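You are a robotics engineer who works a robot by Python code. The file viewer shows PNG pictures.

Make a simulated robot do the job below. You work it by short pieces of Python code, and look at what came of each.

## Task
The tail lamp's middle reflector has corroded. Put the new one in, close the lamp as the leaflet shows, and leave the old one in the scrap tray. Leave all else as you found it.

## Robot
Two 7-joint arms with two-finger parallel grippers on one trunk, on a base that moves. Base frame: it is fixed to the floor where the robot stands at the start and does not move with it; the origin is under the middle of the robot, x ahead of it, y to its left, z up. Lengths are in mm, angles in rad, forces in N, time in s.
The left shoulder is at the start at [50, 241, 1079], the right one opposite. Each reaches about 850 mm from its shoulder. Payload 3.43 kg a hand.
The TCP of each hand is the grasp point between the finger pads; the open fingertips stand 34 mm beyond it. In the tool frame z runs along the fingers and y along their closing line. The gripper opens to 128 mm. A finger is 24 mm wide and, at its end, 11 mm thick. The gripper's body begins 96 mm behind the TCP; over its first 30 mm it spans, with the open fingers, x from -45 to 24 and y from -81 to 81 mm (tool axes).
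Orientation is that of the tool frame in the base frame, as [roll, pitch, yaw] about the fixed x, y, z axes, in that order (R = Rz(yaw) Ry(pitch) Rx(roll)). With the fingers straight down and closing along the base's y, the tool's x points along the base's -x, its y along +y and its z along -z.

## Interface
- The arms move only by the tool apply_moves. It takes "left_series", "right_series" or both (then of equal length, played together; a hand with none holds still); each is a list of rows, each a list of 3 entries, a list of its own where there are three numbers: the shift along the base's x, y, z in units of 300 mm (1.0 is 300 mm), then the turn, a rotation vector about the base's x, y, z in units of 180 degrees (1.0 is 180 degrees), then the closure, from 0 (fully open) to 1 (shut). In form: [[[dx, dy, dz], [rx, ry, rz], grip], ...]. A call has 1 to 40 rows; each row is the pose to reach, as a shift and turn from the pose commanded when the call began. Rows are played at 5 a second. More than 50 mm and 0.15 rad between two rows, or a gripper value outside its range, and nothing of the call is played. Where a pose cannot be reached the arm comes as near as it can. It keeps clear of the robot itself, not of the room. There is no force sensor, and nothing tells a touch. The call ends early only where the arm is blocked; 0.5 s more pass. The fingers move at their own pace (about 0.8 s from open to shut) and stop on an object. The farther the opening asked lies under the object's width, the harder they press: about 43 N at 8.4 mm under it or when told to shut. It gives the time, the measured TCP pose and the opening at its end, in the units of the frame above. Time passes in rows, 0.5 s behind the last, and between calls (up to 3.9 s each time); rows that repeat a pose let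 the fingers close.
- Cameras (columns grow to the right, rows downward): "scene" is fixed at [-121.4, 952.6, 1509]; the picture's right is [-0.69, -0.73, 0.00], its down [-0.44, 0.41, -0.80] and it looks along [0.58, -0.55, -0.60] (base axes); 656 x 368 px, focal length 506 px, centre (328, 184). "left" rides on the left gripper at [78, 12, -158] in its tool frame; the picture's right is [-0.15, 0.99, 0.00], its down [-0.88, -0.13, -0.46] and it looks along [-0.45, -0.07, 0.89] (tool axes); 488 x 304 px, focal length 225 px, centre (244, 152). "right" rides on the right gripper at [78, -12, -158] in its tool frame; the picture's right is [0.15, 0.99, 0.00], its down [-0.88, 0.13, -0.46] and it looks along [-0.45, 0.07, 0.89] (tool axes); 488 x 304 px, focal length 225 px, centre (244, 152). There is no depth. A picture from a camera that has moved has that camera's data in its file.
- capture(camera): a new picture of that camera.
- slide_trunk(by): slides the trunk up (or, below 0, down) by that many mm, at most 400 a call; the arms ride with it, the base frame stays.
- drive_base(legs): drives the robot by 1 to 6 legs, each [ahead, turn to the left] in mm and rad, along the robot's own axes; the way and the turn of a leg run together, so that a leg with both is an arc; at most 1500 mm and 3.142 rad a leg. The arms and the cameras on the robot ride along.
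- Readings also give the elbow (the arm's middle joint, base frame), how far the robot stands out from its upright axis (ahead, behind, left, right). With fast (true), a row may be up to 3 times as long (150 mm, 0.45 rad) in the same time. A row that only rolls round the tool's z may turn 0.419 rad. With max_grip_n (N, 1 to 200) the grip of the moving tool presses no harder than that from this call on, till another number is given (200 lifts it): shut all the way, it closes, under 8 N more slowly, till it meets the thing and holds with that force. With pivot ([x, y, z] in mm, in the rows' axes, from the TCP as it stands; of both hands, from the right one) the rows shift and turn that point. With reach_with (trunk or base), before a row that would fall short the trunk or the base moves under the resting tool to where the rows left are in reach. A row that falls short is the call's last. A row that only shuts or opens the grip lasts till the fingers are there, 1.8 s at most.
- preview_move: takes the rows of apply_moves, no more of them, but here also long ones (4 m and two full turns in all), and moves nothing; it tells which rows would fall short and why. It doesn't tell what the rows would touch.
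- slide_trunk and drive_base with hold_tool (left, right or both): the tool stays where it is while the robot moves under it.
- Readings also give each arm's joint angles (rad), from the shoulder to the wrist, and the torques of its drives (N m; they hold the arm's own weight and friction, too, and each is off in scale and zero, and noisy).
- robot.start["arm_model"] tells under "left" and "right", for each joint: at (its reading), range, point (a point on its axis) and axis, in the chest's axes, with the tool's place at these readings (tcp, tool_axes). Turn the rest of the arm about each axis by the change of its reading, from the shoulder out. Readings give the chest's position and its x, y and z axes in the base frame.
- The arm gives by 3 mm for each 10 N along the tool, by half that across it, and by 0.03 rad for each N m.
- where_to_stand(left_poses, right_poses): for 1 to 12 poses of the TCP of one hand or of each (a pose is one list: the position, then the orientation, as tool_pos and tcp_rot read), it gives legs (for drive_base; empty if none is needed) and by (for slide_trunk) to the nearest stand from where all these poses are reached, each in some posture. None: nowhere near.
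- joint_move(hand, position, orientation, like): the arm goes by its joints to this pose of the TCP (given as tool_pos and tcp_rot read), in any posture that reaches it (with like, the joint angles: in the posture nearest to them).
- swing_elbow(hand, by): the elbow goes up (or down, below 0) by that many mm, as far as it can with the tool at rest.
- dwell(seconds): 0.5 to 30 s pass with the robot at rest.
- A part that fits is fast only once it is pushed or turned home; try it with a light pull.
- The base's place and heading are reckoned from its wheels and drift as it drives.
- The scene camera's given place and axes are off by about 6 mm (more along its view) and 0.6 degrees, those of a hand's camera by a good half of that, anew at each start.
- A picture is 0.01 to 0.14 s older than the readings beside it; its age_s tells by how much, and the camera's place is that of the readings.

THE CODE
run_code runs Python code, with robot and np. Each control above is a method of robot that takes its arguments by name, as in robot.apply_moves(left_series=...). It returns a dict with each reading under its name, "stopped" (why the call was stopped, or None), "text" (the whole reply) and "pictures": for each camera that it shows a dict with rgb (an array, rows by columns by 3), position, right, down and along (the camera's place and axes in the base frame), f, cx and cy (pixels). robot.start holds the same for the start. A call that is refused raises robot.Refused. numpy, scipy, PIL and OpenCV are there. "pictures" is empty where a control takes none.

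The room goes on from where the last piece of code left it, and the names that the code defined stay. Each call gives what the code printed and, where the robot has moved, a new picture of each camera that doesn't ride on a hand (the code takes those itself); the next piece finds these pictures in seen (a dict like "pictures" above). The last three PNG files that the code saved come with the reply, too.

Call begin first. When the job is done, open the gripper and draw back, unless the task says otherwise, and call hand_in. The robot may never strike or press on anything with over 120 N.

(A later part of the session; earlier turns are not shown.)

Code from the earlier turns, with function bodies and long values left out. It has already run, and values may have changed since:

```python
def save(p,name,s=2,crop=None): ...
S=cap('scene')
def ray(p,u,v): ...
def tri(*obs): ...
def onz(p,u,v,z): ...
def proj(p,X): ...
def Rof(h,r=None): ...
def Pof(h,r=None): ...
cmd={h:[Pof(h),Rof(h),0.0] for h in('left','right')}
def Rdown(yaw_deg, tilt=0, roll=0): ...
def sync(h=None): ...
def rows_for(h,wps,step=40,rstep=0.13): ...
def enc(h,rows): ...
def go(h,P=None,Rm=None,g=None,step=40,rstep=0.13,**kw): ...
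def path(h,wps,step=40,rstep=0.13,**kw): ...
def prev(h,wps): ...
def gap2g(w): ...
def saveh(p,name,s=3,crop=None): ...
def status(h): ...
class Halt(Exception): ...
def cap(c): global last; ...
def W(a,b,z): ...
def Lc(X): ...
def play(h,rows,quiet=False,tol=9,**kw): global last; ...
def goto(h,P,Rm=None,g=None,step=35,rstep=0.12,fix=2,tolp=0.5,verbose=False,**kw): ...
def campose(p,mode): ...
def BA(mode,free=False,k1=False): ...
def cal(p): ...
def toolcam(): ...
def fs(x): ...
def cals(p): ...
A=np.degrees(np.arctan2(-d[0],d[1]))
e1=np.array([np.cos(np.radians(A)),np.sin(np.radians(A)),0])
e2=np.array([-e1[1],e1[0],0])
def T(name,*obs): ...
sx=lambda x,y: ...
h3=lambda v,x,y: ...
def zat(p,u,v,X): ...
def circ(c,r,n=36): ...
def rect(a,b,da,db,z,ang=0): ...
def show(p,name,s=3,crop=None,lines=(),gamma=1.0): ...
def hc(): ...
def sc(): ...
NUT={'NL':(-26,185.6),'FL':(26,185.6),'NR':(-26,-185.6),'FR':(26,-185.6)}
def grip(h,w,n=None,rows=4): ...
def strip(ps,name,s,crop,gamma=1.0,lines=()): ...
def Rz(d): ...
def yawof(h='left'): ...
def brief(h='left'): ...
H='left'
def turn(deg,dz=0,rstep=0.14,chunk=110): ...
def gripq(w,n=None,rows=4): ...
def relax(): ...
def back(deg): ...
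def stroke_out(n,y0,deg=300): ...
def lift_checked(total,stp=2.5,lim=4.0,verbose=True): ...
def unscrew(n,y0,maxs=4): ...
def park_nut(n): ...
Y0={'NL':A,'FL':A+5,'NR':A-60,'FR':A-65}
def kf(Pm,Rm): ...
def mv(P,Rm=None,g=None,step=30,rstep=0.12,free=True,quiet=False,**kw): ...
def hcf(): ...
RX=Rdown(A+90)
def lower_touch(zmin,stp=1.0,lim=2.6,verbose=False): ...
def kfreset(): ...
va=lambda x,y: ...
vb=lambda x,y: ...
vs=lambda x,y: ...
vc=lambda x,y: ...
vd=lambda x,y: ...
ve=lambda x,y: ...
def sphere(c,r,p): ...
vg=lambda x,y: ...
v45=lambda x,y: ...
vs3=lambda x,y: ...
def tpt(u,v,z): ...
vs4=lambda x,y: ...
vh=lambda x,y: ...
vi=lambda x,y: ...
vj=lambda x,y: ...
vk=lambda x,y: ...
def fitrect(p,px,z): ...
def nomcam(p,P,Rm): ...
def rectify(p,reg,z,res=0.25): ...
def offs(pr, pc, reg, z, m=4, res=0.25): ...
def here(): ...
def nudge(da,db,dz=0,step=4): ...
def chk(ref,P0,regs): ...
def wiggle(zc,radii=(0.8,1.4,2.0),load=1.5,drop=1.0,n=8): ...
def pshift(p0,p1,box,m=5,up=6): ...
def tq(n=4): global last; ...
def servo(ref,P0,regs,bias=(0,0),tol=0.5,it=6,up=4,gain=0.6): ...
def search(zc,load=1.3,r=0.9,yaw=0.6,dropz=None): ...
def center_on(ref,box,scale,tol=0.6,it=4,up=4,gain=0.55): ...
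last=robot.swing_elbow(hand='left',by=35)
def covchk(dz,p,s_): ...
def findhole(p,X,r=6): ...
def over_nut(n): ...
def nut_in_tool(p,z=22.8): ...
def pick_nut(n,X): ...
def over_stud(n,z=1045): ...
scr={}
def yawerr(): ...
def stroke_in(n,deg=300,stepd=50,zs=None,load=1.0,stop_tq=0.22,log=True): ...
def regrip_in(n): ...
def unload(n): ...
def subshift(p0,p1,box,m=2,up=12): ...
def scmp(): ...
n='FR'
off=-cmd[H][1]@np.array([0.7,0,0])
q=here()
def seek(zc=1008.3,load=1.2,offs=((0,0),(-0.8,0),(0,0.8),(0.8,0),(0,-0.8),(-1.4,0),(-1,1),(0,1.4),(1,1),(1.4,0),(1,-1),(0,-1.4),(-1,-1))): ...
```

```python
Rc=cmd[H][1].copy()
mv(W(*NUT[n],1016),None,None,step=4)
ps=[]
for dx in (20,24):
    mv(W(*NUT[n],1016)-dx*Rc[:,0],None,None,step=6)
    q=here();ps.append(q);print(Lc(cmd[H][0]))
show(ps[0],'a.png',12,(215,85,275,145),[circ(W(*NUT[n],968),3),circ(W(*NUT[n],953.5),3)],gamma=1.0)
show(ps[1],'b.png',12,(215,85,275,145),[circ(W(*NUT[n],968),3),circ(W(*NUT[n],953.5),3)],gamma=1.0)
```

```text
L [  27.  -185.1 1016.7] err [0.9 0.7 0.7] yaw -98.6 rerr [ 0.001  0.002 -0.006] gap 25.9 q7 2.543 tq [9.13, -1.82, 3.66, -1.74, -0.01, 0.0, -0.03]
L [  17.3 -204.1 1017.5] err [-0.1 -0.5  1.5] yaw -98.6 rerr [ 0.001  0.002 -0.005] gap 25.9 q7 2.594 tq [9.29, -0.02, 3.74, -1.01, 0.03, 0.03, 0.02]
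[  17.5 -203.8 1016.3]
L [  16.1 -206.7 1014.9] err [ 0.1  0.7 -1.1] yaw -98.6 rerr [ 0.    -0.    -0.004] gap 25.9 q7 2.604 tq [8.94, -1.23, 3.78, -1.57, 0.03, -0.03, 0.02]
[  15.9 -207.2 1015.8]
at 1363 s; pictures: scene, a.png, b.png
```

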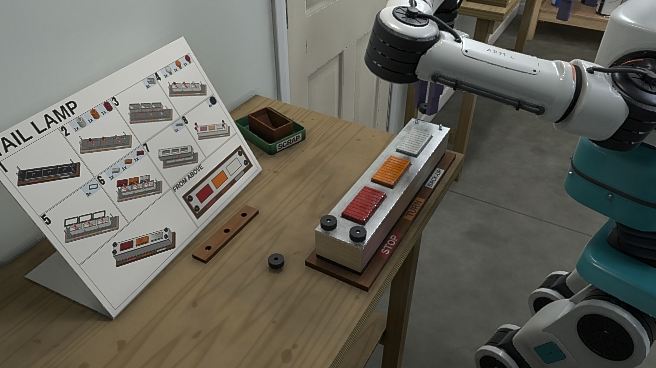

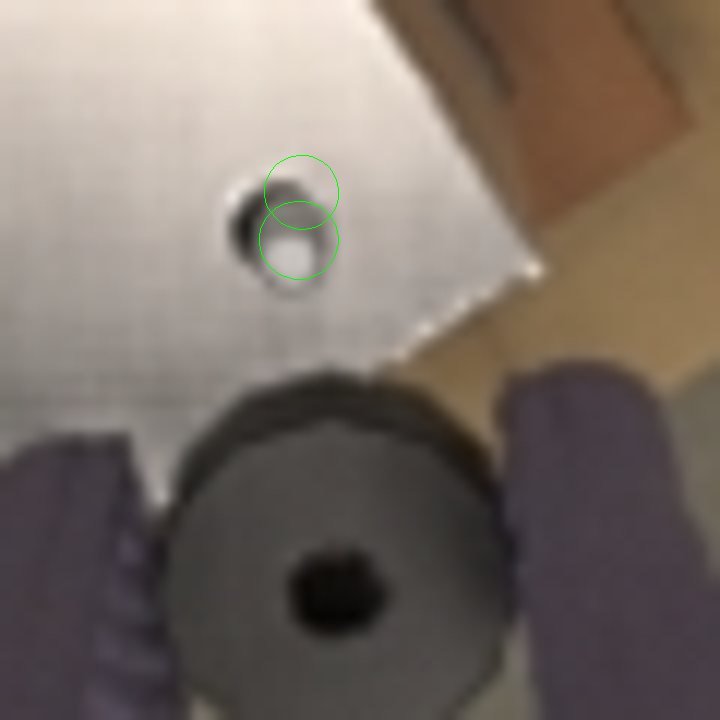

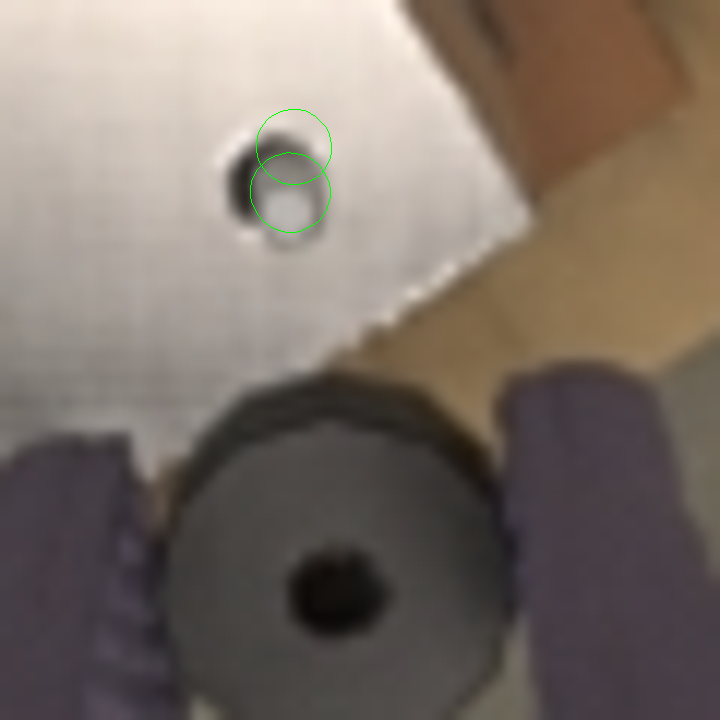

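```python
s1=onz(ps[0],215+291/12,85+260/12,968);s2=onz(ps[1],215+288/12,85+211/12,968)
print(Lc(s1),Lc(s2))
# check pixel convention with the drawn circle
print(Lc(onz(ps[0],215+299/12,85+240/12,968)),Lc(onz(ps[1],215+290/12,85+193/12,968)))
d=((s1-onz(ps[0],215+299/12,85+240/12,968))+(s2-onz(ps[1],215+290/12,85+193/12,968)))/2
aim=W(*NUT[n],1012)+d-Rc@np.array([0.9,0.1,0]);aim[2]=1012;print(Lc(aim))
mv(np.array([*aim[:2],1016]),None,None,step=6)
mv(aim,None,None,step=3)
lower_touch(993,stp=1.2,lim=2.4,verbose=True)
```

```text
[  24.6 -186.5  968. ] [  25.  -186.6  968. ]
[  26.1 -185.6  968. ] [  26.  -185.5  968. ]
[  24.3 -187.4 1012. ]
L [  25.5 -186.7 1015.7] err [ 0.9  1.  -0.3] yaw -98.5 rerr [ 0.    -0.    -0.002] gap 25.9 q7 2.555 tq [8.71, -1.31, 3.62, -1.39, 0.01, -0.01, -0.06]
L [  24.3 -187.6 1012. ] err [ 0.  -0.2  0. ] yaw -98.5 rerr [ 0.002 -0.    -0.001] gap 25.9 q7 2.56 tq [8.74, -0.85, 3.45, -0.97, -0.05, -0.11, -0.02]
L [  24.  -187.6 1010.3] err [-0.3 -0.2 -0.5] yaw -98.6 rerr [ 0.    -0.    -0.003] gap 25.9 q7 2.56 tq [8.82, -0.22, 3.68, -1.14, -0.07, -0.09, -0.04]
L [  24.4 -188.5 1008.5] err [ 0.3 -1.  -1.1] yaw -98.6 rerr [ 0.     0.002 -0.003] gap 25.9 q7 2.56 tq [8.66, -1.5, 3.59, -1.56, -0.1, -0.02, -0.06]
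L [  24.  -188.2 1008. ] err [-0.1 -0.8 -0.4] yaw -98.6 rerr [ 0.    -0.    -0.003] gap 25.9 q7 2.56 tq [8.27, -1.12, 3.44, -1.07, -0.03, -0.07, 0.0]
L [  23.8 -187.4 1007.5] err [-0.6 -0.1  0.3] yaw -98.5 rerr [-0.    -0.002 -0.001] gap 25.9 q7 2.56 tq [7.95, -1.71, 2.88, -1.09, 0.17, 0.01, -0.08]
L [  23.5 -186.1 1005.2] err [-1.2  1.  -0.8] yaw -98.6 rerr [ 0.002  0.002 -0.003] gap 25.9 q7 2.56 tq [8.57, -0.65, 3.59, -0.78, 0.13, -0.12, -0.08]
L [  23.5 -186.1 1005.1] err [-1.2  1.1  0.3] yaw -98.6 rerr [ 0.002 -0.    -0.003] gap 25.9 q7 2.56 tq [8.49, -0.43, 3.55, -0.91, 0.06, -0.12, -0.04]
L [  22.9 -187.  1004.3] err [-1.5 -0.   0.7] yaw -98.6 rerr [ 0.    -0.    -0.003] gap 25.9 q7 2.56 tq [8.62, 0.07, 3.48, -0.97, 0.0, -0.06, -0.04]
L [  24.8 -186.7 1002.6] err [0.2 0.8 0.2] yaw -98.6 rerr [ 0.    -0.    -0.003] gap 25.9 q7 2.56 tq [8.75, -0.39, 3.68, -1.11, -0.05, -0.08, -0.01]
L [  24.2 -188.2  999.9] err [ 0.1 -0.7 -1.3] yaw -98.6 rerr [ 0.002 -0.    -0.003] gap 25.7 q7 2.56 tq [8.76, -0.26, 3.58, -0.75, -0.04, -0.07, 0.01]
L [  24.  -187.1  999.5] err [-0.4  0.2 -0.5] yaw -98.6 rerr [ 0.    -0.    -0.003] gap 25.8 q7 2.56 tq [8.33, -0.57, 3.41, -0.76, 0.14, -0.03, 0.01]
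L [  24.  -187.1  999.5] err [-0.4  0.2  0.7] yaw -98.5 rerr [ 0.002 -0.    -0.001] gap 25.9 q7 2.562 tq [8.06, -2.8, 3.57, -0.85, 0.31, -0.44, 0.03]
L [  24.  -187.1  999.5] err [-0.4  0.2  1.9] yaw -98.5 rerr [ 0.004  0.    -0.001] gap 25.9 q7 2.56 tq [7.56, -1.13, 2.88, -1.37, -0.12, -0.55, -0.07]
L [  24.  -187.2  999.5] err [-0.4  0.1  3.1] yaw -98.5 rerr [ 0.004  0.    -0.001] gap 25.9 q7 2.562 tq [6.68, -3.26, 2.55, -0.22, 0.17, -0.75, 0.01]
touch at 999.5 cmd 996.4
at 1371 s; pictures: scene
```

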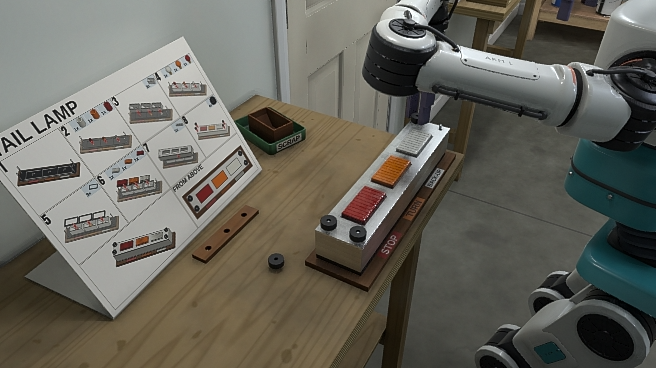

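```python
go(H,np.array([*cmd[H][0][:2],997.2]),quiet=True);brief()
def stroke_c(n,offt,deg=300,stepd=50,zs=997.4,load=1.0):
    C=cmd[H][0]+cmd[H][1]@offt;done=0
    while done<deg-1e-6:
        d=min(stepd,deg-done);Rn=Rz(-d)@cmd[H][1];P=C-Rn@offt;P[2]=zs-(done+d)/360-load
        go(H,P,Rn,rstep=0.12,quiet=True);done+=d;scr[n]=scr.get(n,0)+d
        print(scr[n],end=' ');brief()
        if last[H+'_joint torques'][6]<-0.22: return done,True
    return done,False
scr[n]=0
print(stroke_c(n,np.array([0.7,0,0]),300,50,998.0))
z0=cmd[H][0][2]
for dz in [1.8,3.2,4.4]:
    go(H,np.array([*cmd[H][0][:2],z0+dz]),quiet=True);brief()
go(H,np.array([*cmd[H][0][:2],z0+1]),quiet=True);brief()
```

```text
L [  24.  -187.2  999.5] err [-0.4  0.1  2.3] yaw -98.5 rerr [ 0.004  0.    -0.001] gap 25.9 q7 2.562 tq [7.01, -3.17, 2.9, -0.93, 0.31, -0.62, -0.07]
50 L [  24.8 -187.   998.8] err [0.8 0.2 1.9] yaw -148.0 rerr [-0.    -0.001  0.007] gap 25.9 q7 1.705 tq [7.23, -1.6, 2.8, 0.03, 0.51, -0.24, -0.09]
100 L [  25.2 -186.1  998.9] err [1.  0.5 2.2] yaw 161.9 rerr [ 0.001 -0.001  0.005] gap 25.9 q7 0.834 tq [7.99, -2.4, 2.64, -0.34, 0.61, -0.26, -0.05]
150 L [  25.8 -185.8  998.6] err [1.1 0.6 2. ] yaw 111.8 rerr [ 0.001 -0.     0.003] gap 25.9 q7 -0.04 tq [6.66, -0.99, 2.45, 0.21, 0.35, -0.44, -0.07]
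200 L [  25.4 -185.4  999. ] err [-0.   0.9  2.6] yaw 61.9 rerr [ 0.003 -0.     0.004] gap 25.8 q7 -0.908 tq [7.16, -0.54, 2.83, 0.04, 0.56, -0.25, -0.11]
250 L [  25.9 -186.4  998.9] err [0.4 0.6 2.6] yaw 12.1 rerr [ 0.005 -0.007  0.008] gap 25.8 q7 -1.773 tq [6.84, -0.29, 2.43, 0.5, 0.46, -0.35, -0.07]
300 L [  25.8 -186.3  998.4] err [0.5 1.2 2.2] yaw -38.3 rerr [ 0.002 -0.006  0.003] gap 25.8 q7 -2.646 tq [7.22, -1.99, 3.17, 0.05, 0.28, -0.56, -0.09]
(300, False)
L [  25.8 -186.3  998.4] err [0.5 1.2 0.4] yaw -38.3 rerr [ 0.002 -0.006  0.003] gap 25.7 q7 -2.646 tq [8.31, -1.14, 3.26, 0.73, 0.46, -0.25, -0.03]
L [  25.8 -186.3  998.4] err [ 0.5  1.2 -1. ] yaw -38.3 rerr [ 0.003 -0.005  0.003] gap 25.7 q7 -2.646 tq [9.65, -1.77, 4.31, 0.23, 0.46, -0.35, 0.02]
L [  25.9 -186.4  998.4] err [ 0.6  1.2 -2.2] yaw -38.3 rerr [ 0.003 -0.005  0.003] gap 25.7 q7 -2.648 tq [10.31, -0.25, 4.98, -0.62, 0.05, -0.29, -0.1]
L [  25.9 -186.4  998.4] err [0.6 1.2 1.2] yaw -38.1 rerr [ 0.002 -0.006  0.005] gap 25.7 q7 -2.648 tq [8.39, -2.53, 3.91, -0.37, 0.11, -0.66, -0.05]
at 1385 s; pictures: scene
```

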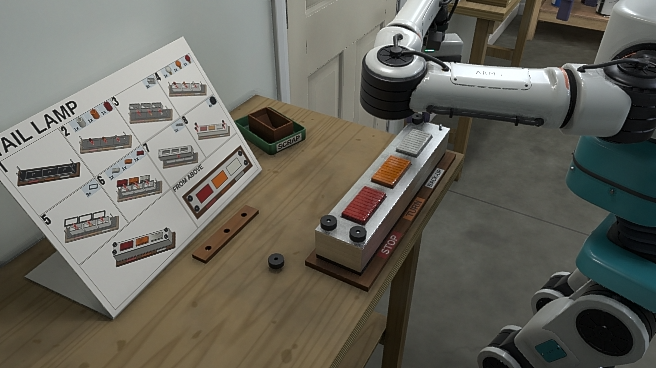

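```python
NUT['FR']=(25.4,-186.0)
for k in range(3):
    zs=regrip_in(n);brief()
    r=stroke_in(n,300,100,zs,load=0.5);unload(n)
    if r[1]: break
if not r[1]:
    zs=regrip_in(n);brief()
    r=stroke_in(n,240,40,zs,load=0.5);unload(n)
print(r,scr)
```

```text
L [  24.6 -187.2  996.8] err [-0.4 -1.1  0.3] yaw -98.2 rerr [-0.001 -0.002 -0.001] gap 25.9 q7 2.583 tq [8.78, -0.04, 3.61, -0.44, -0.03, 0.01, -0.02]
   FR 400 z 996.9 yawerr 0.004 t7 -0.1 gap 25.9
   FR 500 z 995.9 yawerr 0.005 t7 -0.06 gap 25.9
   FR 600 z 995.9 yawerr 0.001 t7 -0.12 gap 25.9
L [  26.2 -185.9  996.1] err [0.6 0.1 0.6] yaw -98.0 rerr [-0.004 -0.003  0.002] gap 24.3 q7 2.585 tq [9.34, 1.87, 3.67, -1.1, -0.69, 0.02, 0.04]
   FR 700 z 994.8 yawerr -0.0 t7 -0.09 gap 24.3
   FR 800 z 993.5 yawerr 0.003 t7 -0.12 gap 24.3
   FR 900 z 994.7 yawerr 0.0 t7 -0.1 gap 24.3
L [  24.7 -186.8  993.7] err [-0.4 -0.9 -0.9] yaw -98.0 rerr [-0.002 -0.003  0.002] gap 25.6 q7 2.587 tq [9.14, 0.38, 3.75, 0.33, -0.03, -0.04, -0.02]
   FR 1000 z 993.8 yawerr -0.004 t7 -0.13 gap 25.6
   FR 1100 z 993.5 yawerr -0.005 t7 -0.09 gap 25.6
   FR 1200 z 993.5 yawerr -0.003 t7 -0.08 gap 25.6
L [  25.  -185.8  993.5] err [-0.5  0.2 -0.4] yaw -98.2 rerr [ 0.001 -0.003 -0.001] gap 25.9 q7 2.588 tq [8.33, 0.28, 3.29, 1.01, 0.69, 0.25, 0.03]
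   FR 1240 z 993.4 yawerr 0.006 t7 -0.15 gap 25.9
   FR 1280 z 993.3 yawerr -0.0 t7 -0.14 gap 25.9
   FR 1320 z 993.5 yawerr 0.001 t7 -0.2 gap 25.9
   FR 1360 z 992.9 yawerr 0.005 t7 -0.23 gap 24.5
(160, True) {'NL': 1470, 'FL': 1440, 'FR': 1360}
at 1458 s; pictures: scene
```

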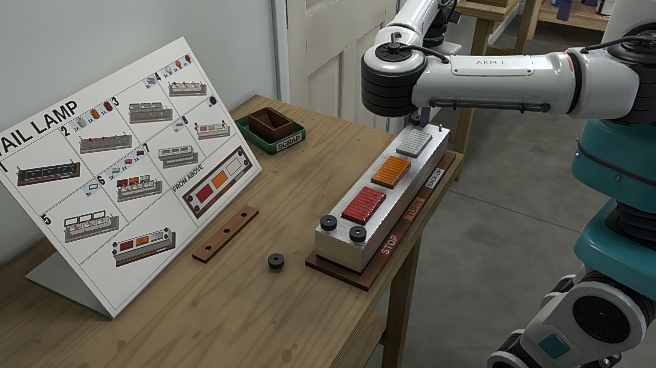

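```python
print(tq(6))
gripq(35,40,4)
pFR=here()
mv(cmd[H][0]+[0,0,50],None,None,step=12)
turn(A+90-(Y0[n]+140),0,0.25)
gripq(38,40,3)
mv(W(95,240,1045),RX,None)
q=cap('scene')
print('FR',subshift(S,q,(409,113,424,126)))
strip([S,q],'b.png',10,(385,105,465,185))
```

```text
[ 9.08 -0.68  4.04  0.07 -0.1  -0.52 -0.02]
L [  25.7 -184.  1044.5] err [-0.3  2.1  1. ] yaw 102.0 rerr [-0.001  0.004  0.003] gap 35.3 q7 -0.208 tq [9.3, -0.34, 3.46, -0.6, 0.03, 0.01, 0.04]
L [  93.6  239.8 1045.9] err [-1.3 -0.6  0.9] yaw 106.8 rerr [-0.004  0.003 -0.002] gap 38.4 q7 -1.393 tq [4.96, 2.23, 3.89, 0.73, -0.06, 0.0, 0.02]
FR ((-2.0, 2.0), 0.29)
at 1468 s; pictures: scene, b.png
```

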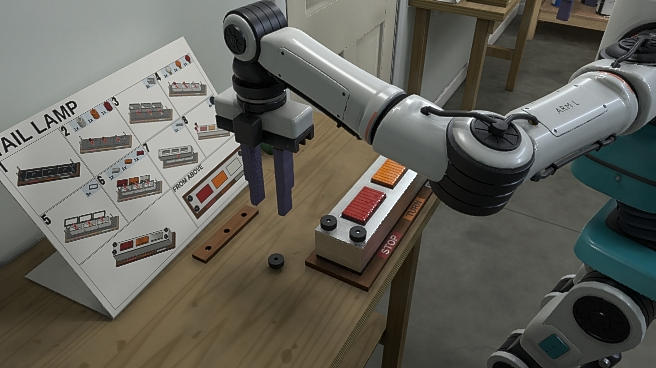

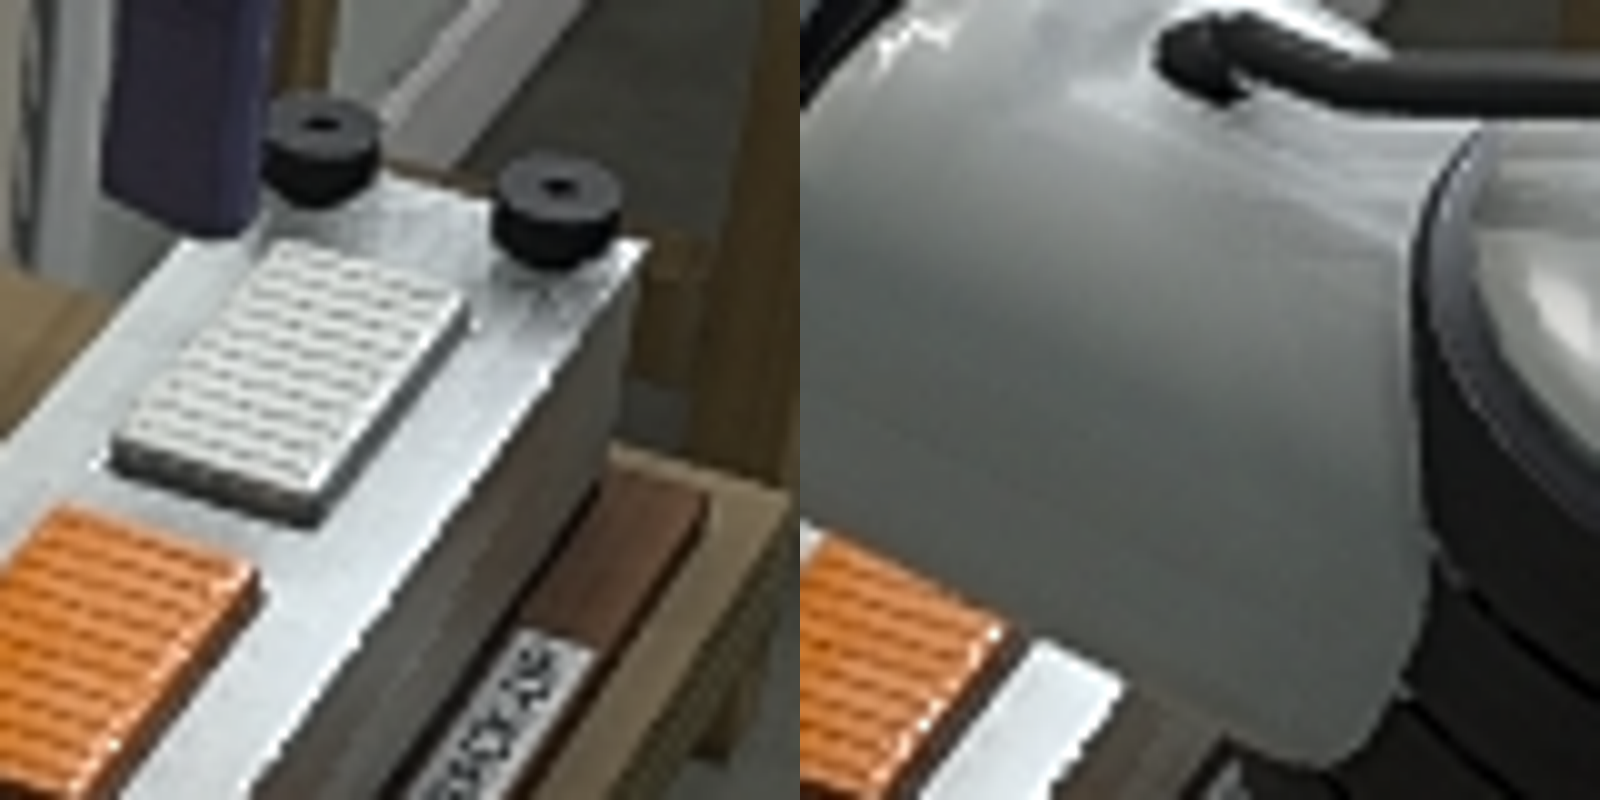

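```python
n='NR'
X=over_nut(n)
q=cap('scene')
print('FR',subshift(S,q,(413,113,424,126)))
strip([S,q],'b.png',10,(385,105,465,185))
```

```text
L [ 93.9 239.5 943.7] err [-0.9 -0.8 -1.3] yaw 106.8 rerr [-0.003  0.005 -0.002] gap 38.4 q7 -1.388 tq [4.56, 6.93, 3.78, 0.23, 0.05, -0.06, -0.02]
NR found [ 95.6 238.5 896.5] -25.6
FR ((1.5, -1.67), 0.63)
at 1471 s; pictures: scene, a.png, b.png
```

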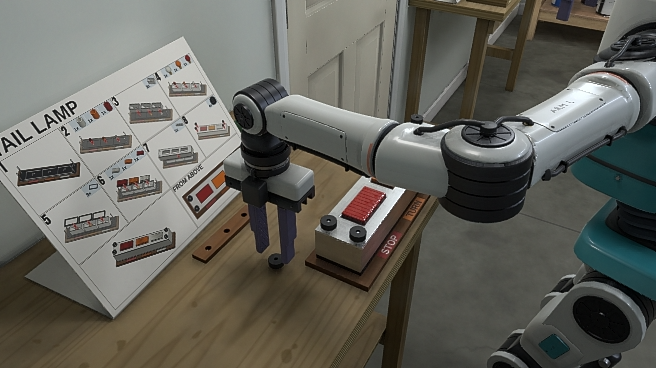

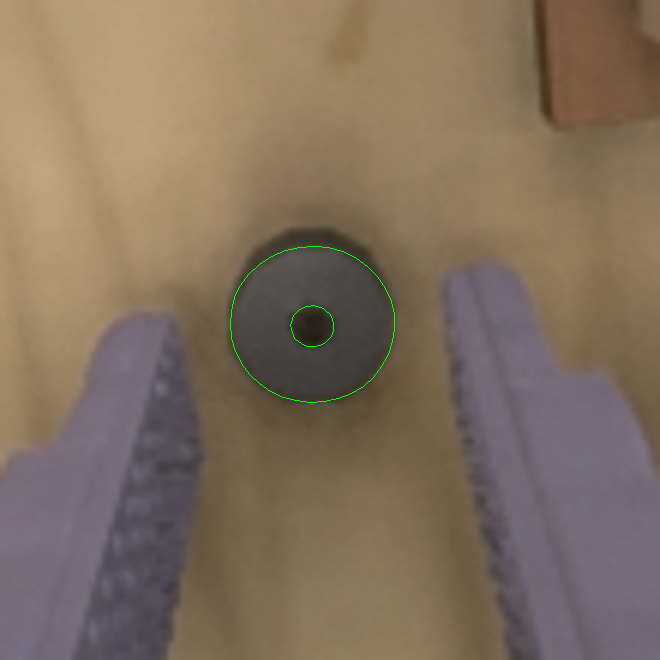

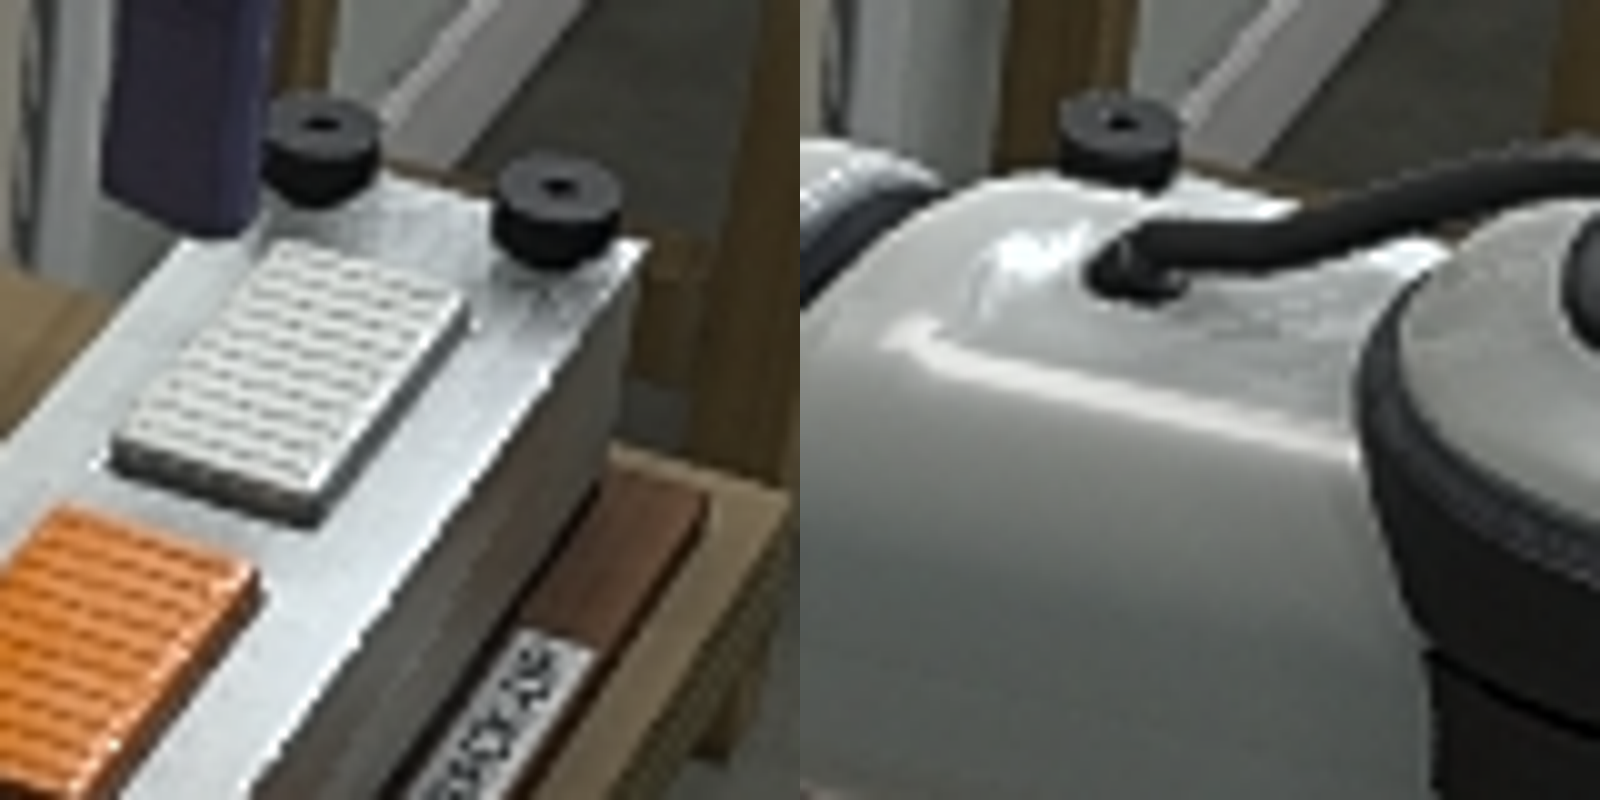

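```python
p=pick_nut(n,X)
mv(W(60,0,1045),RX,None);status(H)
q=cap('scene')
mv(W(*NUT[n],1045),RX,None);status(H)
q2=cap('scene')
show(p,'a.png',5,(180,90,310,210),[],gamma=0.8)
strip([S,q2],'b.png',10,(385,105,465,185))
```

```text
L [ 94.9 237.2 918.4] err [-0.2 -1.9 -0.9] yaw 106.8 rerr [ 0.007 -0.003 -0.002] gap 38.4 q7 -1.382 tq [4.34, 6.9, 3.78, -0.31, 0.03, -0.08, -0.04]
open [ 0.96  0.81 22.8 ]
L [ 94.9 237.2 918.3] err [-0.1 -1.5 -0.8] yaw 106.8 rerr [ 0.006 -0.002 -0.001] gap 25.8 q7 -1.382 tq [4.55, 7.0, 3.84, -0.12, 0.02, -0.04, 0.0]
held [ 0.77  0.07 22.8 ] (np.float64(243.08333333333334), np.float64(135.25), np.float32(-17.672256))
L [  61.2    2.6 1046. ] err [0.4 2.9 1. ] yaw 106.8 rerr [-0.004 -0.002 -0.001] gap 25.8 q7 -0.613 tq [6.56, 2.01, 3.85, -0.3, 0.0, -0.09, 0.0]
left pos [ 405.7  367.  1046. ] err [0.3 2.1 0.7] rerr [-0.003 -0.001 -0.   ] gap 25.8 q [1.356, 1.241, -1.091, 1.918, -1.541, 1.852, -0.613] elb [166.1, 529.8, 1198.5] t 1480.2
L [ -25.8 -186.1 1045.3] err [ 0.3 -0.5  0.3] yaw 106.8 rerr [-0.002 -0.    -0.001] gap 25.8 q7 0.061 tq [8.64, 1.43, 3.33, -0.36, 0.0, -0.11, -0.07]
left pos [ 377.2  161.1 1045.3] err [ 0.2 -0.3  0.2] rerr [-0.002 -0.    -0.   ] gap 25.8 q [1.412, 0.723, -1.148, 2.079, -1.524, 1.902, 0.061] elb [294.1, 431.9, 1183.9] t 1482.4
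at 1482 s; pictures: scene, a.png, b.png
```

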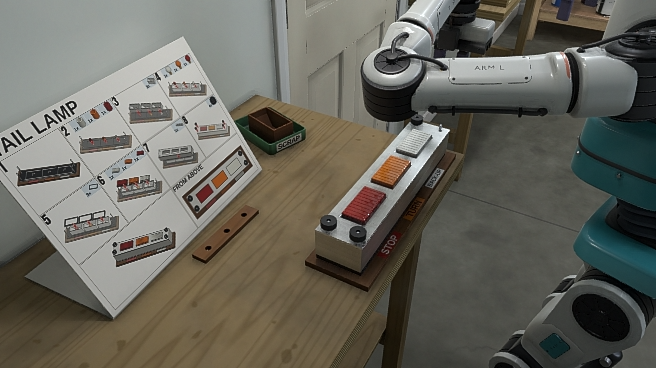

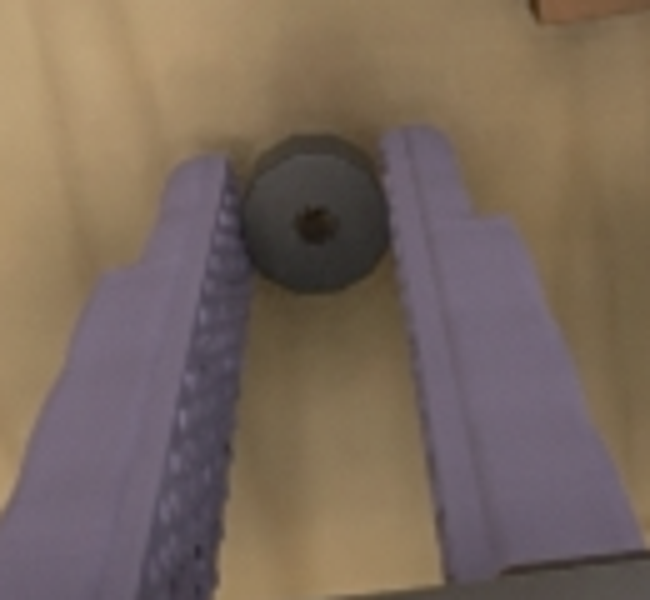

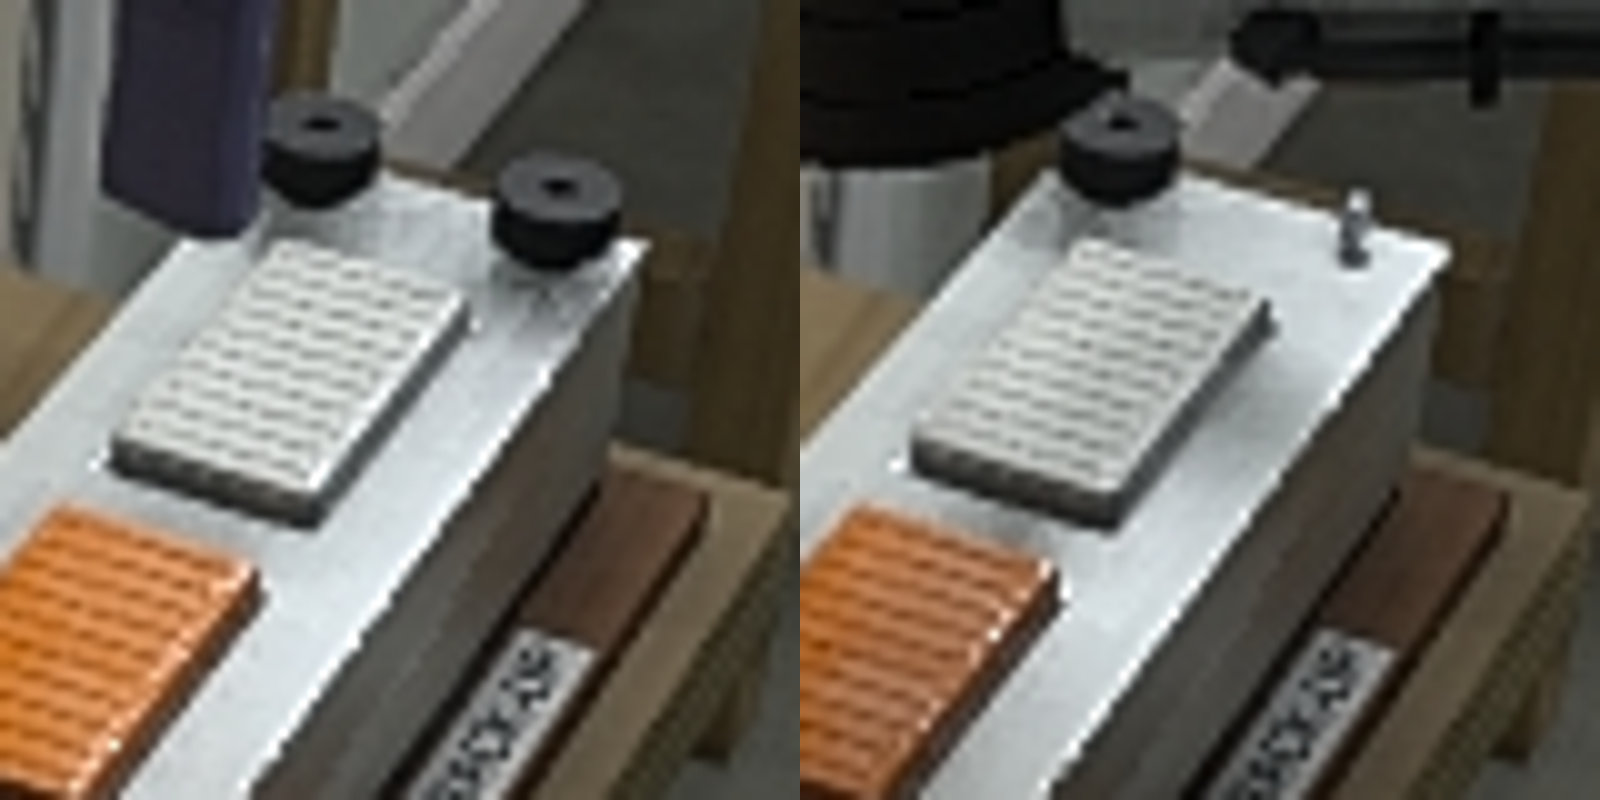

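```python
robot.swing_elbow(hand='left',by=30)
kfreset()
q=over_stud(n);status(H)
Rc=cmd[H][1].copy()
ps=[]
for dx in (20,24):
    mv(W(*NUT[n],1020 if dx==20 else 1017)-dx*Rc[:,0],None,None,step=6)
    q=here();ps.append(q);print(Lc(cmd[H][0]))
show(ps[0],'a.png',12,(215,85,275,145),[circ(W(*NUT[n],968),3)],gamma=1.0)
show(ps[1],'b.png',12,(215,85,275,145),[circ(W(*NUT[n],968),3)],gamma=1.0)
```

```text
L [ -25.8 -183.5 1045.3] err [-0.4  2.   0.3] yaw -103.0 rerr [-0.005 -0.001  0.002] gap 25.8 q7 2.676 tq [8.19, 0.52, 3.31, -0.18, -0.01, -0.04, -0.1]
left pos [ 376.5  163.6 1045.3] err [-0.2  1.3  0.2] rerr [-0.004 -0.001  0.002] gap 25.8 q [1.491, 0.752, -1.236, 2.082, -1.484, 1.84, 2.676] elb [289.5, 440.2, 1201.3] t 1488.0
L [ -35.9 -202.4 1018.9] err [-0.   0.5 -1.1] yaw -103.1 rerr [-0.003  0.001 -0.   ] gap 25.8 q7 2.726 tq [8.06, 0.02, 3.34, -0.25, -0.07, -0.09, 0.0]
[ -36.  -202.8 1019.7]
L [ -39.1 -206.8 1016.6] err [-0.9 -0.7 -0.4] yaw -103.1 rerr [-0.003 -0.001 -0.   ] gap 25.8 q7 2.737 tq [8.31, 1.17, 3.4, 0.46, 0.01, -0.07, -0.09]
[ -38.2 -206.5 1016.9]
at 1490 s; pictures: scene, a.png, b.png
```

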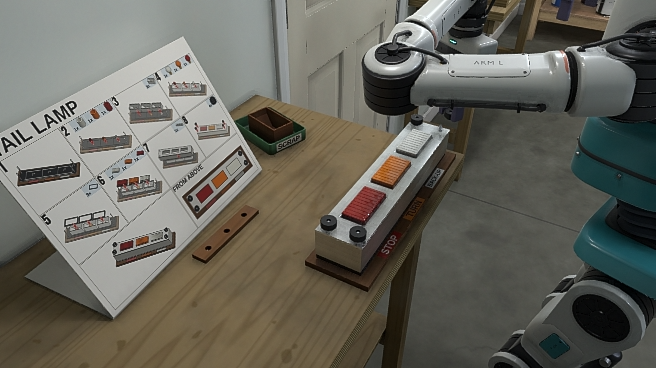

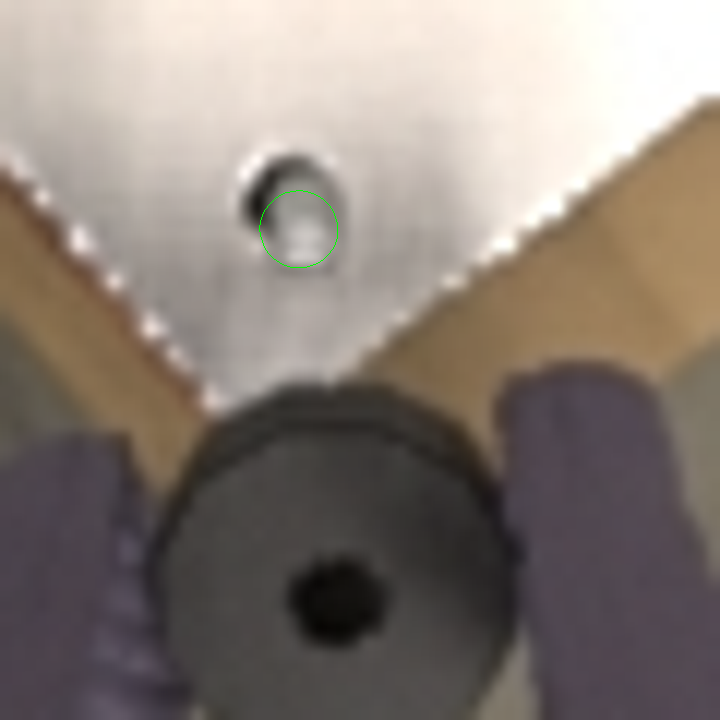

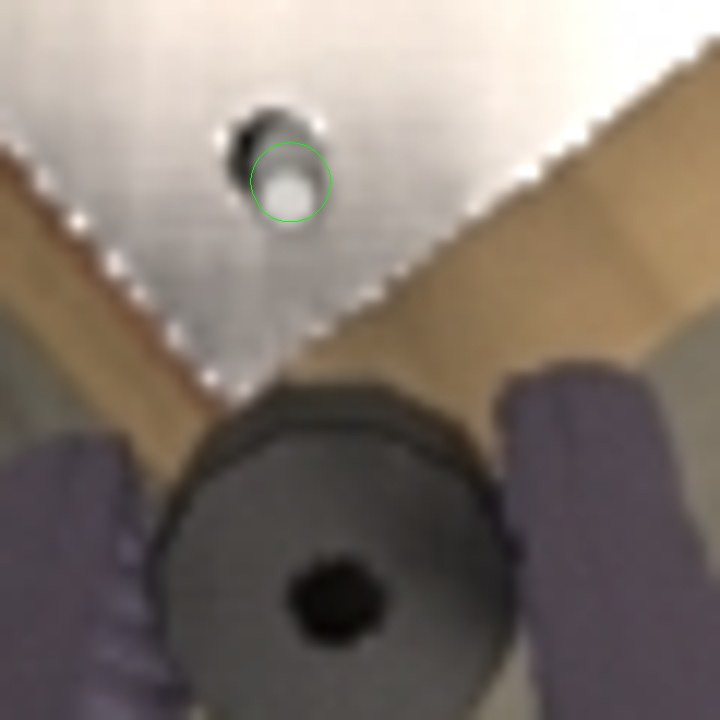

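```python
s1=onz(ps[0],215+303/12,85+244/12,968);s2=onz(ps[1],215+289/12,85+197/12,968)
print(Lc(s1),Lc(s2))
aim=(s1+s2)/2-Rc@np.array([0.45,0.0,0]);aim[2]=1012;print(Lc(aim))
mv(np.array([*aim[:2],1016]),None,None,step=6)
mv(aim,None,None,step=3)
lower_touch(993,stp=1.2,lim=2.4,verbose=True)
```

```text
[ -26.5 -186.7  968. ] [ -26.8 -186.4  968. ]
[ -26.9 -186.9 1012. ]
L [ -26.8 -186.5 1015. ] err [ 0.   0.4 -1. ] yaw -103.1 rerr [-0.002 -0.001 -0.   ] gap 25.8 q7 2.67 tq [8.1, 0.12, 3.2, -0.29, -0.03, 0.02, 0.01]
L [ -26.3 -186.9 1011.4] err [ 0.6  0.1 -0.6] yaw -103.1 rerr [-0.002 -0.001 -0.   ] gap 25.8 q7 2.669 tq [8.19, 1.49, 3.34, 0.41, -0.06, -0.05, -0.07]
L [ -25.5 -187.  1009.7] err [ 1.2  0.3 -1. ] yaw -103.1 rerr [-0.001 -0.001 -0.   ] gap 25.8 q7 2.669 tq [8.09, 1.46, 3.01, 0.24, -0.09, -0.07, -0.02]
L [ -28.1 -189.2 1009.5] err [-0.6 -2.6  0. ] yaw -103.1 rerr [-0.001 -0.001 -0.   ] gap 25.8 q7 2.672 tq [7.99, 0.0, 3.34, 0.34, -0.06, -0.07, 0.01]
L [ -27.4 -186.8 1007.4] err [-0.6 -0.1 -0.9] yaw -103.1 rerr [-0.001  0.001 -0.   ] gap 25.8 q7 2.67 tq [8.05, 1.74, 3.34, 0.39, -0.04, -0.06, -0.06]
L [ -27.  -188.1 1006.3] err [ 0.1 -1.2 -0.8] yaw -103.1 rerr [-0.001  0.001 -0.   ] gap 25.8 q7 2.67 tq [8.17, 0.1, 3.19, -0.05, -0.07, -0.07, 0.0]
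L [ -27.5 -187.9 1006.1] err [-0.4 -1.2  0.2] yaw -103.1 rerr [-0.001 -0.001 -0.   ] gap 25.8 q7 2.67 tq [7.82, 1.36, 3.66, 0.16, 0.01, -0.07, -0.01]
L [ -26.  -186.9 1005.5] err [0.8 0.2 0.8] yaw -103.1 rerr [-0.001  0.001 -0.   ] gap 25.8 q7 2.67 tq [8.02, 1.13, 3.16, 0.23, -0.08, -0.07, -0.01]
L [ -26.4 -186.9 1005.1] err [0.4 0.1 1.6] yaw -103.1 rerr [-0.001 -0.001 -0.   ] gap 25.8 q7 2.667 tq [7.9, 1.18, 3.52, 0.07, -0.01, -0.09, -0.09]
L [ -26.5 -187.  1001.9] err [ 0.3  0.  -0.4] yaw -103.1 rerr [-0.001 -0.001 -0.   ] gap 25.8 q7 2.665 tq [8.04, 1.12, 3.06, 0.15, -0.08, -0.08, -0.02]
L [ -26.7 -187.4 1000.2] err [ 0.2 -0.5 -0.9] yaw -103.1 rerr [-0.001 -0.001 -0.   ] gap 25.8 q7 2.665 tq [7.92, 1.55, 3.36, 0.3, -0.05, -0.07, -0.04]
L [ -27.2 -187.9  999. ] err [-0.1 -1.1 -0.9] yaw -103.1 rerr [-0.001 -0.001 -0.   ] gap 25.8 q7 2.665 tq [8.15, 1.73, 3.34, 0.42, -0.09, -0.07, -0.07]
L [ -26.8 -186.5  998.2] err [-0.1  0.4 -0.5] yaw -103.1 rerr [-0.001  0.001 -0.   ] gap 25.8 q7 2.665 tq [8.0, 1.65, 3.42, 0.17, -0.31, -0.14, -0.01]
L [ -26.7 -187.6  997.7] err [ 0.3 -0.6  0.2] yaw -103.1 rerr [-0.001  0.001 -0.   ] gap 25.8 q7 2.665 tq [7.82, 0.76, 3.18, -0.11, -0.37, -0.14, -0.02]
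L [ -26.7 -187.6  997.7] err [ 0.3 -0.6  1.4] yaw -103.0 rerr [0.001 0.002 0.002] gap 25.8 q7 2.665 tq [7.83, -0.24, 2.89, -0.3, -0.48, -0.39, -0.02]
L [ -26.7 -187.6  997.7] err [ 0.3 -0.6  2.6] yaw -103.0 rerr [0.001 0.001 0.002] gap 25.8 q7 2.665 tq [6.98, 0.21, 2.52, -0.56, -0.57, -0.53, -0.03]
touch at 997.7 cmd 995.1
at 1499 s; pictures: scene
```

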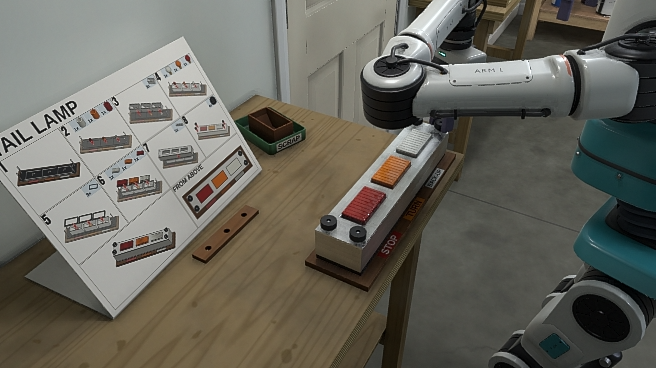

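```python
go(H,np.array([*cmd[H][0][:2],996.3]),quiet=True);brief()
scr[n]=0
print(stroke_c(n,np.array([0.4,0,0]),300,50,997.4))
z0=cmd[H][0][2]
for dz in [1.5,2.8,3.9]:
    go(H,np.array([*cmd[H][0][:2],z0+dz]),quiet=True);brief()
unload(n);brief()
```

```text
L [ -26.7 -187.6  997.7] err [ 0.3 -0.6  1.4] yaw -103.0 rerr [0.001 0.002 0.002] gap 25.7 q7 2.665 tq [8.13, 0.13, 3.47, 0.05, -0.35, -0.33, 0.03]
50 L [ -27.1 -187.2  997.6] err [ 0.1 -0.6  1.3] yaw -152.9 rerr [ 0.005 -0.002  0.004] gap 25.7 q7 1.798 tq [7.06, 0.65, 2.87, 0.2, -0.54, -0.55, -0.11]
100 L [ -27.7 -185.7  997. ] err [-0.9  0.4  0.9] yaw 157.1 rerr [ 0.003 -0.002  0.003] gap 25.7 q7 0.927 tq [7.5, -0.03, 3.36, 0.38, -0.02, -0.69, -0.09]
150 L [ -27.1 -185.6  996.8] err [-0.7  0.3  0.8] yaw 107.1 rerr [ 0.008 -0.003  0.004] gap 25.7 q7 0.056 tq [8.08, -1.61, 3.05, 0.17, -0.2, -0.81, -0.09]
200 L [ -26.5 -186.   996.6] err [-0.3  0.2  0.8] yaw 57.2 rerr [ 0.001 -0.006  0.005] gap 25.7 q7 -0.815 tq [7.48, -0.63, 2.55, 0.91, 0.49, -0.22, -0.09]
250 L [ -26.4 -186.5  996.4] err [-0.2  0.1  0.7] yaw 6.9 rerr [-0.004 -0.006  0.   ] gap 25.6 q7 -1.696 tq [7.34, -0.15, 2.81, -0.05, 0.19, -0.15, -0.07]
300 L [ -26.7 -187.2  995.8] err [-0.2 -0.4  0.2] yaw -43.1 rerr [-0.007 -0.002 -0.   ] gap 25.6 q7 -2.573 tq [7.39, 0.15, 2.91, 0.55, 0.14, -0.21, -0.08]
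(300, False)
L [ -26.6 -187.3  995.8] err [-0.1 -0.4 -1.3] yaw -43.2 rerr [-0.005  0.001 -0.001] gap 25.6 q7 -2.573 tq [8.77, -0.59, 3.67, -0.19, -0.07, -0.46, -0.05]
L [ -26.6 -187.3  995.8] err [-0.1 -0.4 -2.6] yaw -43.2 rerr [-0.005  0.001 -0.001] gap 25.6 q7 -2.573 tq [10.17, -0.38, 5.06, 0.4, -0.18, -0.3, 0.07]
L [ -26.6 -187.3  995.8] err [-0.1 -0.4 -3.7] yaw -43.2 rerr [-0.005  0.001 -0.001] gap 25.6 q7 -2.573 tq [10.86, -0.72, 5.56, 0.1, -0.2, -0.26, 0.06]
L [ -26.6 -187.2  995.8] err [-0.1 -0.3 -0.7] yaw -43.2 rerr [-0.005  0.001 -0.001] gap 25.6 q7 -2.573 tq [8.3, 0.96, 4.02, 0.25, -0.23, -0.31, -0.05]
at 1512 s; pictures: scene
```

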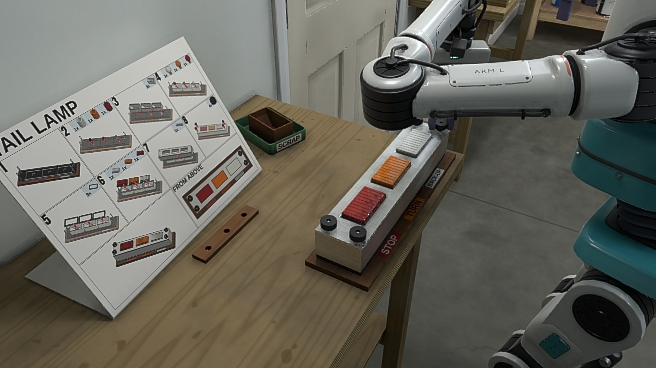

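```python
NUT['NR']=(-26.5,-186.3)
for k in range(3):
    zs=regrip_in(n);brief()
    r=stroke_in(n,300,100,zs,load=0.5);unload(n)
    if r[1]: break
if not r[1]:
    zs=regrip_in(n);brief()
    r=stroke_in(n,300,30,zs,load=0.5,stop_tq=0.24);unload(n)
print(r,scr)
```

```text
L [ -27.4 -186.7  994.5] err [-0.5 -0.5 -1.6] yaw -102.8 rerr [-0.003  0.002  0.005] gap 24.3 q7 2.669 tq [8.26, 0.67, 3.29, 0.41, 0.0, 0.01, -0.06]
   NR 400 z 996.3 yawerr 0.002 t7 -0.05 gap 24.3
   NR 500 z 994.9 yawerr -0.003 t7 -0.08 gap 24.3
   NR 600 z 995.2 yawerr 0.004 t7 -0.1 gap 24.3
L [ -26.5 -186.7  995.5] err [ 0.1 -0.3 -0.1] yaw -103.2 rerr [ 0.     0.002 -0.001] gap 25.8 q7 2.663 tq [8.67, 1.18, 3.71, -0.42, -0.68, -0.15, -0.08]
   NR 700 z 997.3 yawerr -0.004 t7 -0.13 gap 25.8
   NR 800 z 997.0 yawerr -0.002 t7 -0.1 gap 25.8
   NR 900 z 995.2 yawerr 0.005 t7 -0.1 gap 25.8
L [ -26.2 -185.7  994.4] err [ 0.   0.6 -0.4] yaw -103.2 rerr [-0.    -0.001 -0.002] gap 26.1 q7 2.663 tq [8.25, 0.91, 3.29, 0.43, 0.0, -0.03, -0.04]
   NR 1000 z 994.2 yawerr 0.001 t7 -0.06 gap 26.1
   NR 1100 z 995.2 yawerr -0.002 t7 -0.07 gap 26.1
   NR 1200 z 994.9 yawerr -0.003 t7 0.04 gap 26.0
L [ -25.8 -185.6  993.8] err [ 0.6  1.  -0.2] yaw -103.1 rerr [0.    0.005 0.001] gap 24.2 q7 2.658 tq [8.53, 0.32, 3.51, 0.24, -0.35, -0.39, -0.04]
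   NR 1230 z 993.7 yawerr 0.007 t7 -0.11 gap 24.2
   NR 1260 z 993.6 yawerr 0.001 t7 -0.09 gap 24.2
   NR 1290 z 993.5 yawerr 0.0 t7 -0.08 gap 24.2
   NR 1320 z 993.4 yawerr -0.0 t7 -0.15 gap 24.2
   NR 1350 z 993.4 yawerr 0.007 t7 -0.06 gap 24.2
   NR 1380 z 993.3 yawerr 0.001 t7 -0.22 gap 24.2
   NR 1410 z 993.3 yawerr 0.004 t7 -0.26 gap 24.2
(210, True) {'NL': 1470, 'FL': 1440, 'FR': 1360, 'NR': 1410}
at 1589 s; pictures: scene
```

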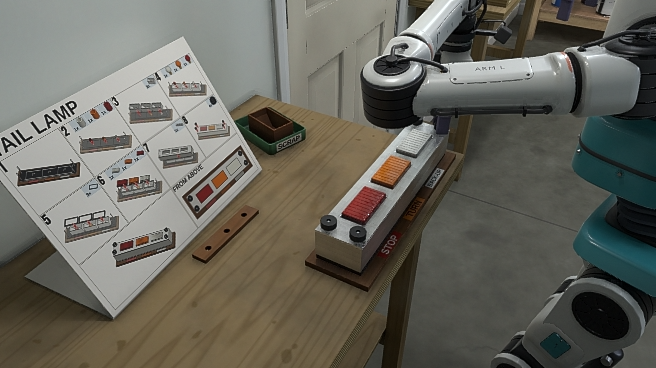

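```python
def curyaw():
    # unwrapped yaw relative to RX from q7 sign
    return None
HY={'y':Y0['NR']+90}
def leave():
    gripq(35,40,4)
    mv(cmd[H][0]+[0,0,1040-cmd[H][0][2]],None,None,step=14,quiet=True)
    turn(A+90-HY['y'],0,0.25);HY['y']=A+90
def goto_nut(n,y):
    mv(W(*NUT[n],1040),RX,None,quiet=True)
    turn(y-(A+90),0,0.25);HY['y']=y
    mv(W(*NUT[n],1012),Rdown(y),None,step=14,quiet=True)
    p=here();u,v,q=findhole(p,W(*NUT[n],970.5));print('seen',Lc(onz(p,u,v,970.5)),round(q,1))
    return p
def snug(n,maxdeg,lim,stepd=15):
    mv(W(*NUT[n],993.4),None,None,step=5)
    gripq(0,25,6);brief()
    done=0;ts=[]
    while done<maxdeg:
        go(H,cmd[H][0]-[0,0,stepd/360],Rz(-stepd)@cmd[H][1],rstep=0.1,quiet=True);done+=stepd;scr[n]+=stepd;HY['y']-=stepd
        t7=last[H+'_joint torques'][6];ts.append(t7)
        print('  ',n,scr[n],'z',Pof(H)[2],'yawerr',round(yawerr(),3),'t7',t7,'gap',last[H+'_finger_gap'])
        if np.mean(ts[-2:])<-lim: break
leave()
n='FL'
p=goto_nut(n,A+200)
show(p,'a.png',5,(180,70,310,190),[circ(W(*NUT[n],970.5),13)],gamma=0.8)
```

```text
seen [ 20.6 185.3 970.5] -8.7
at 1600 s; pictures: scene, a.png
```

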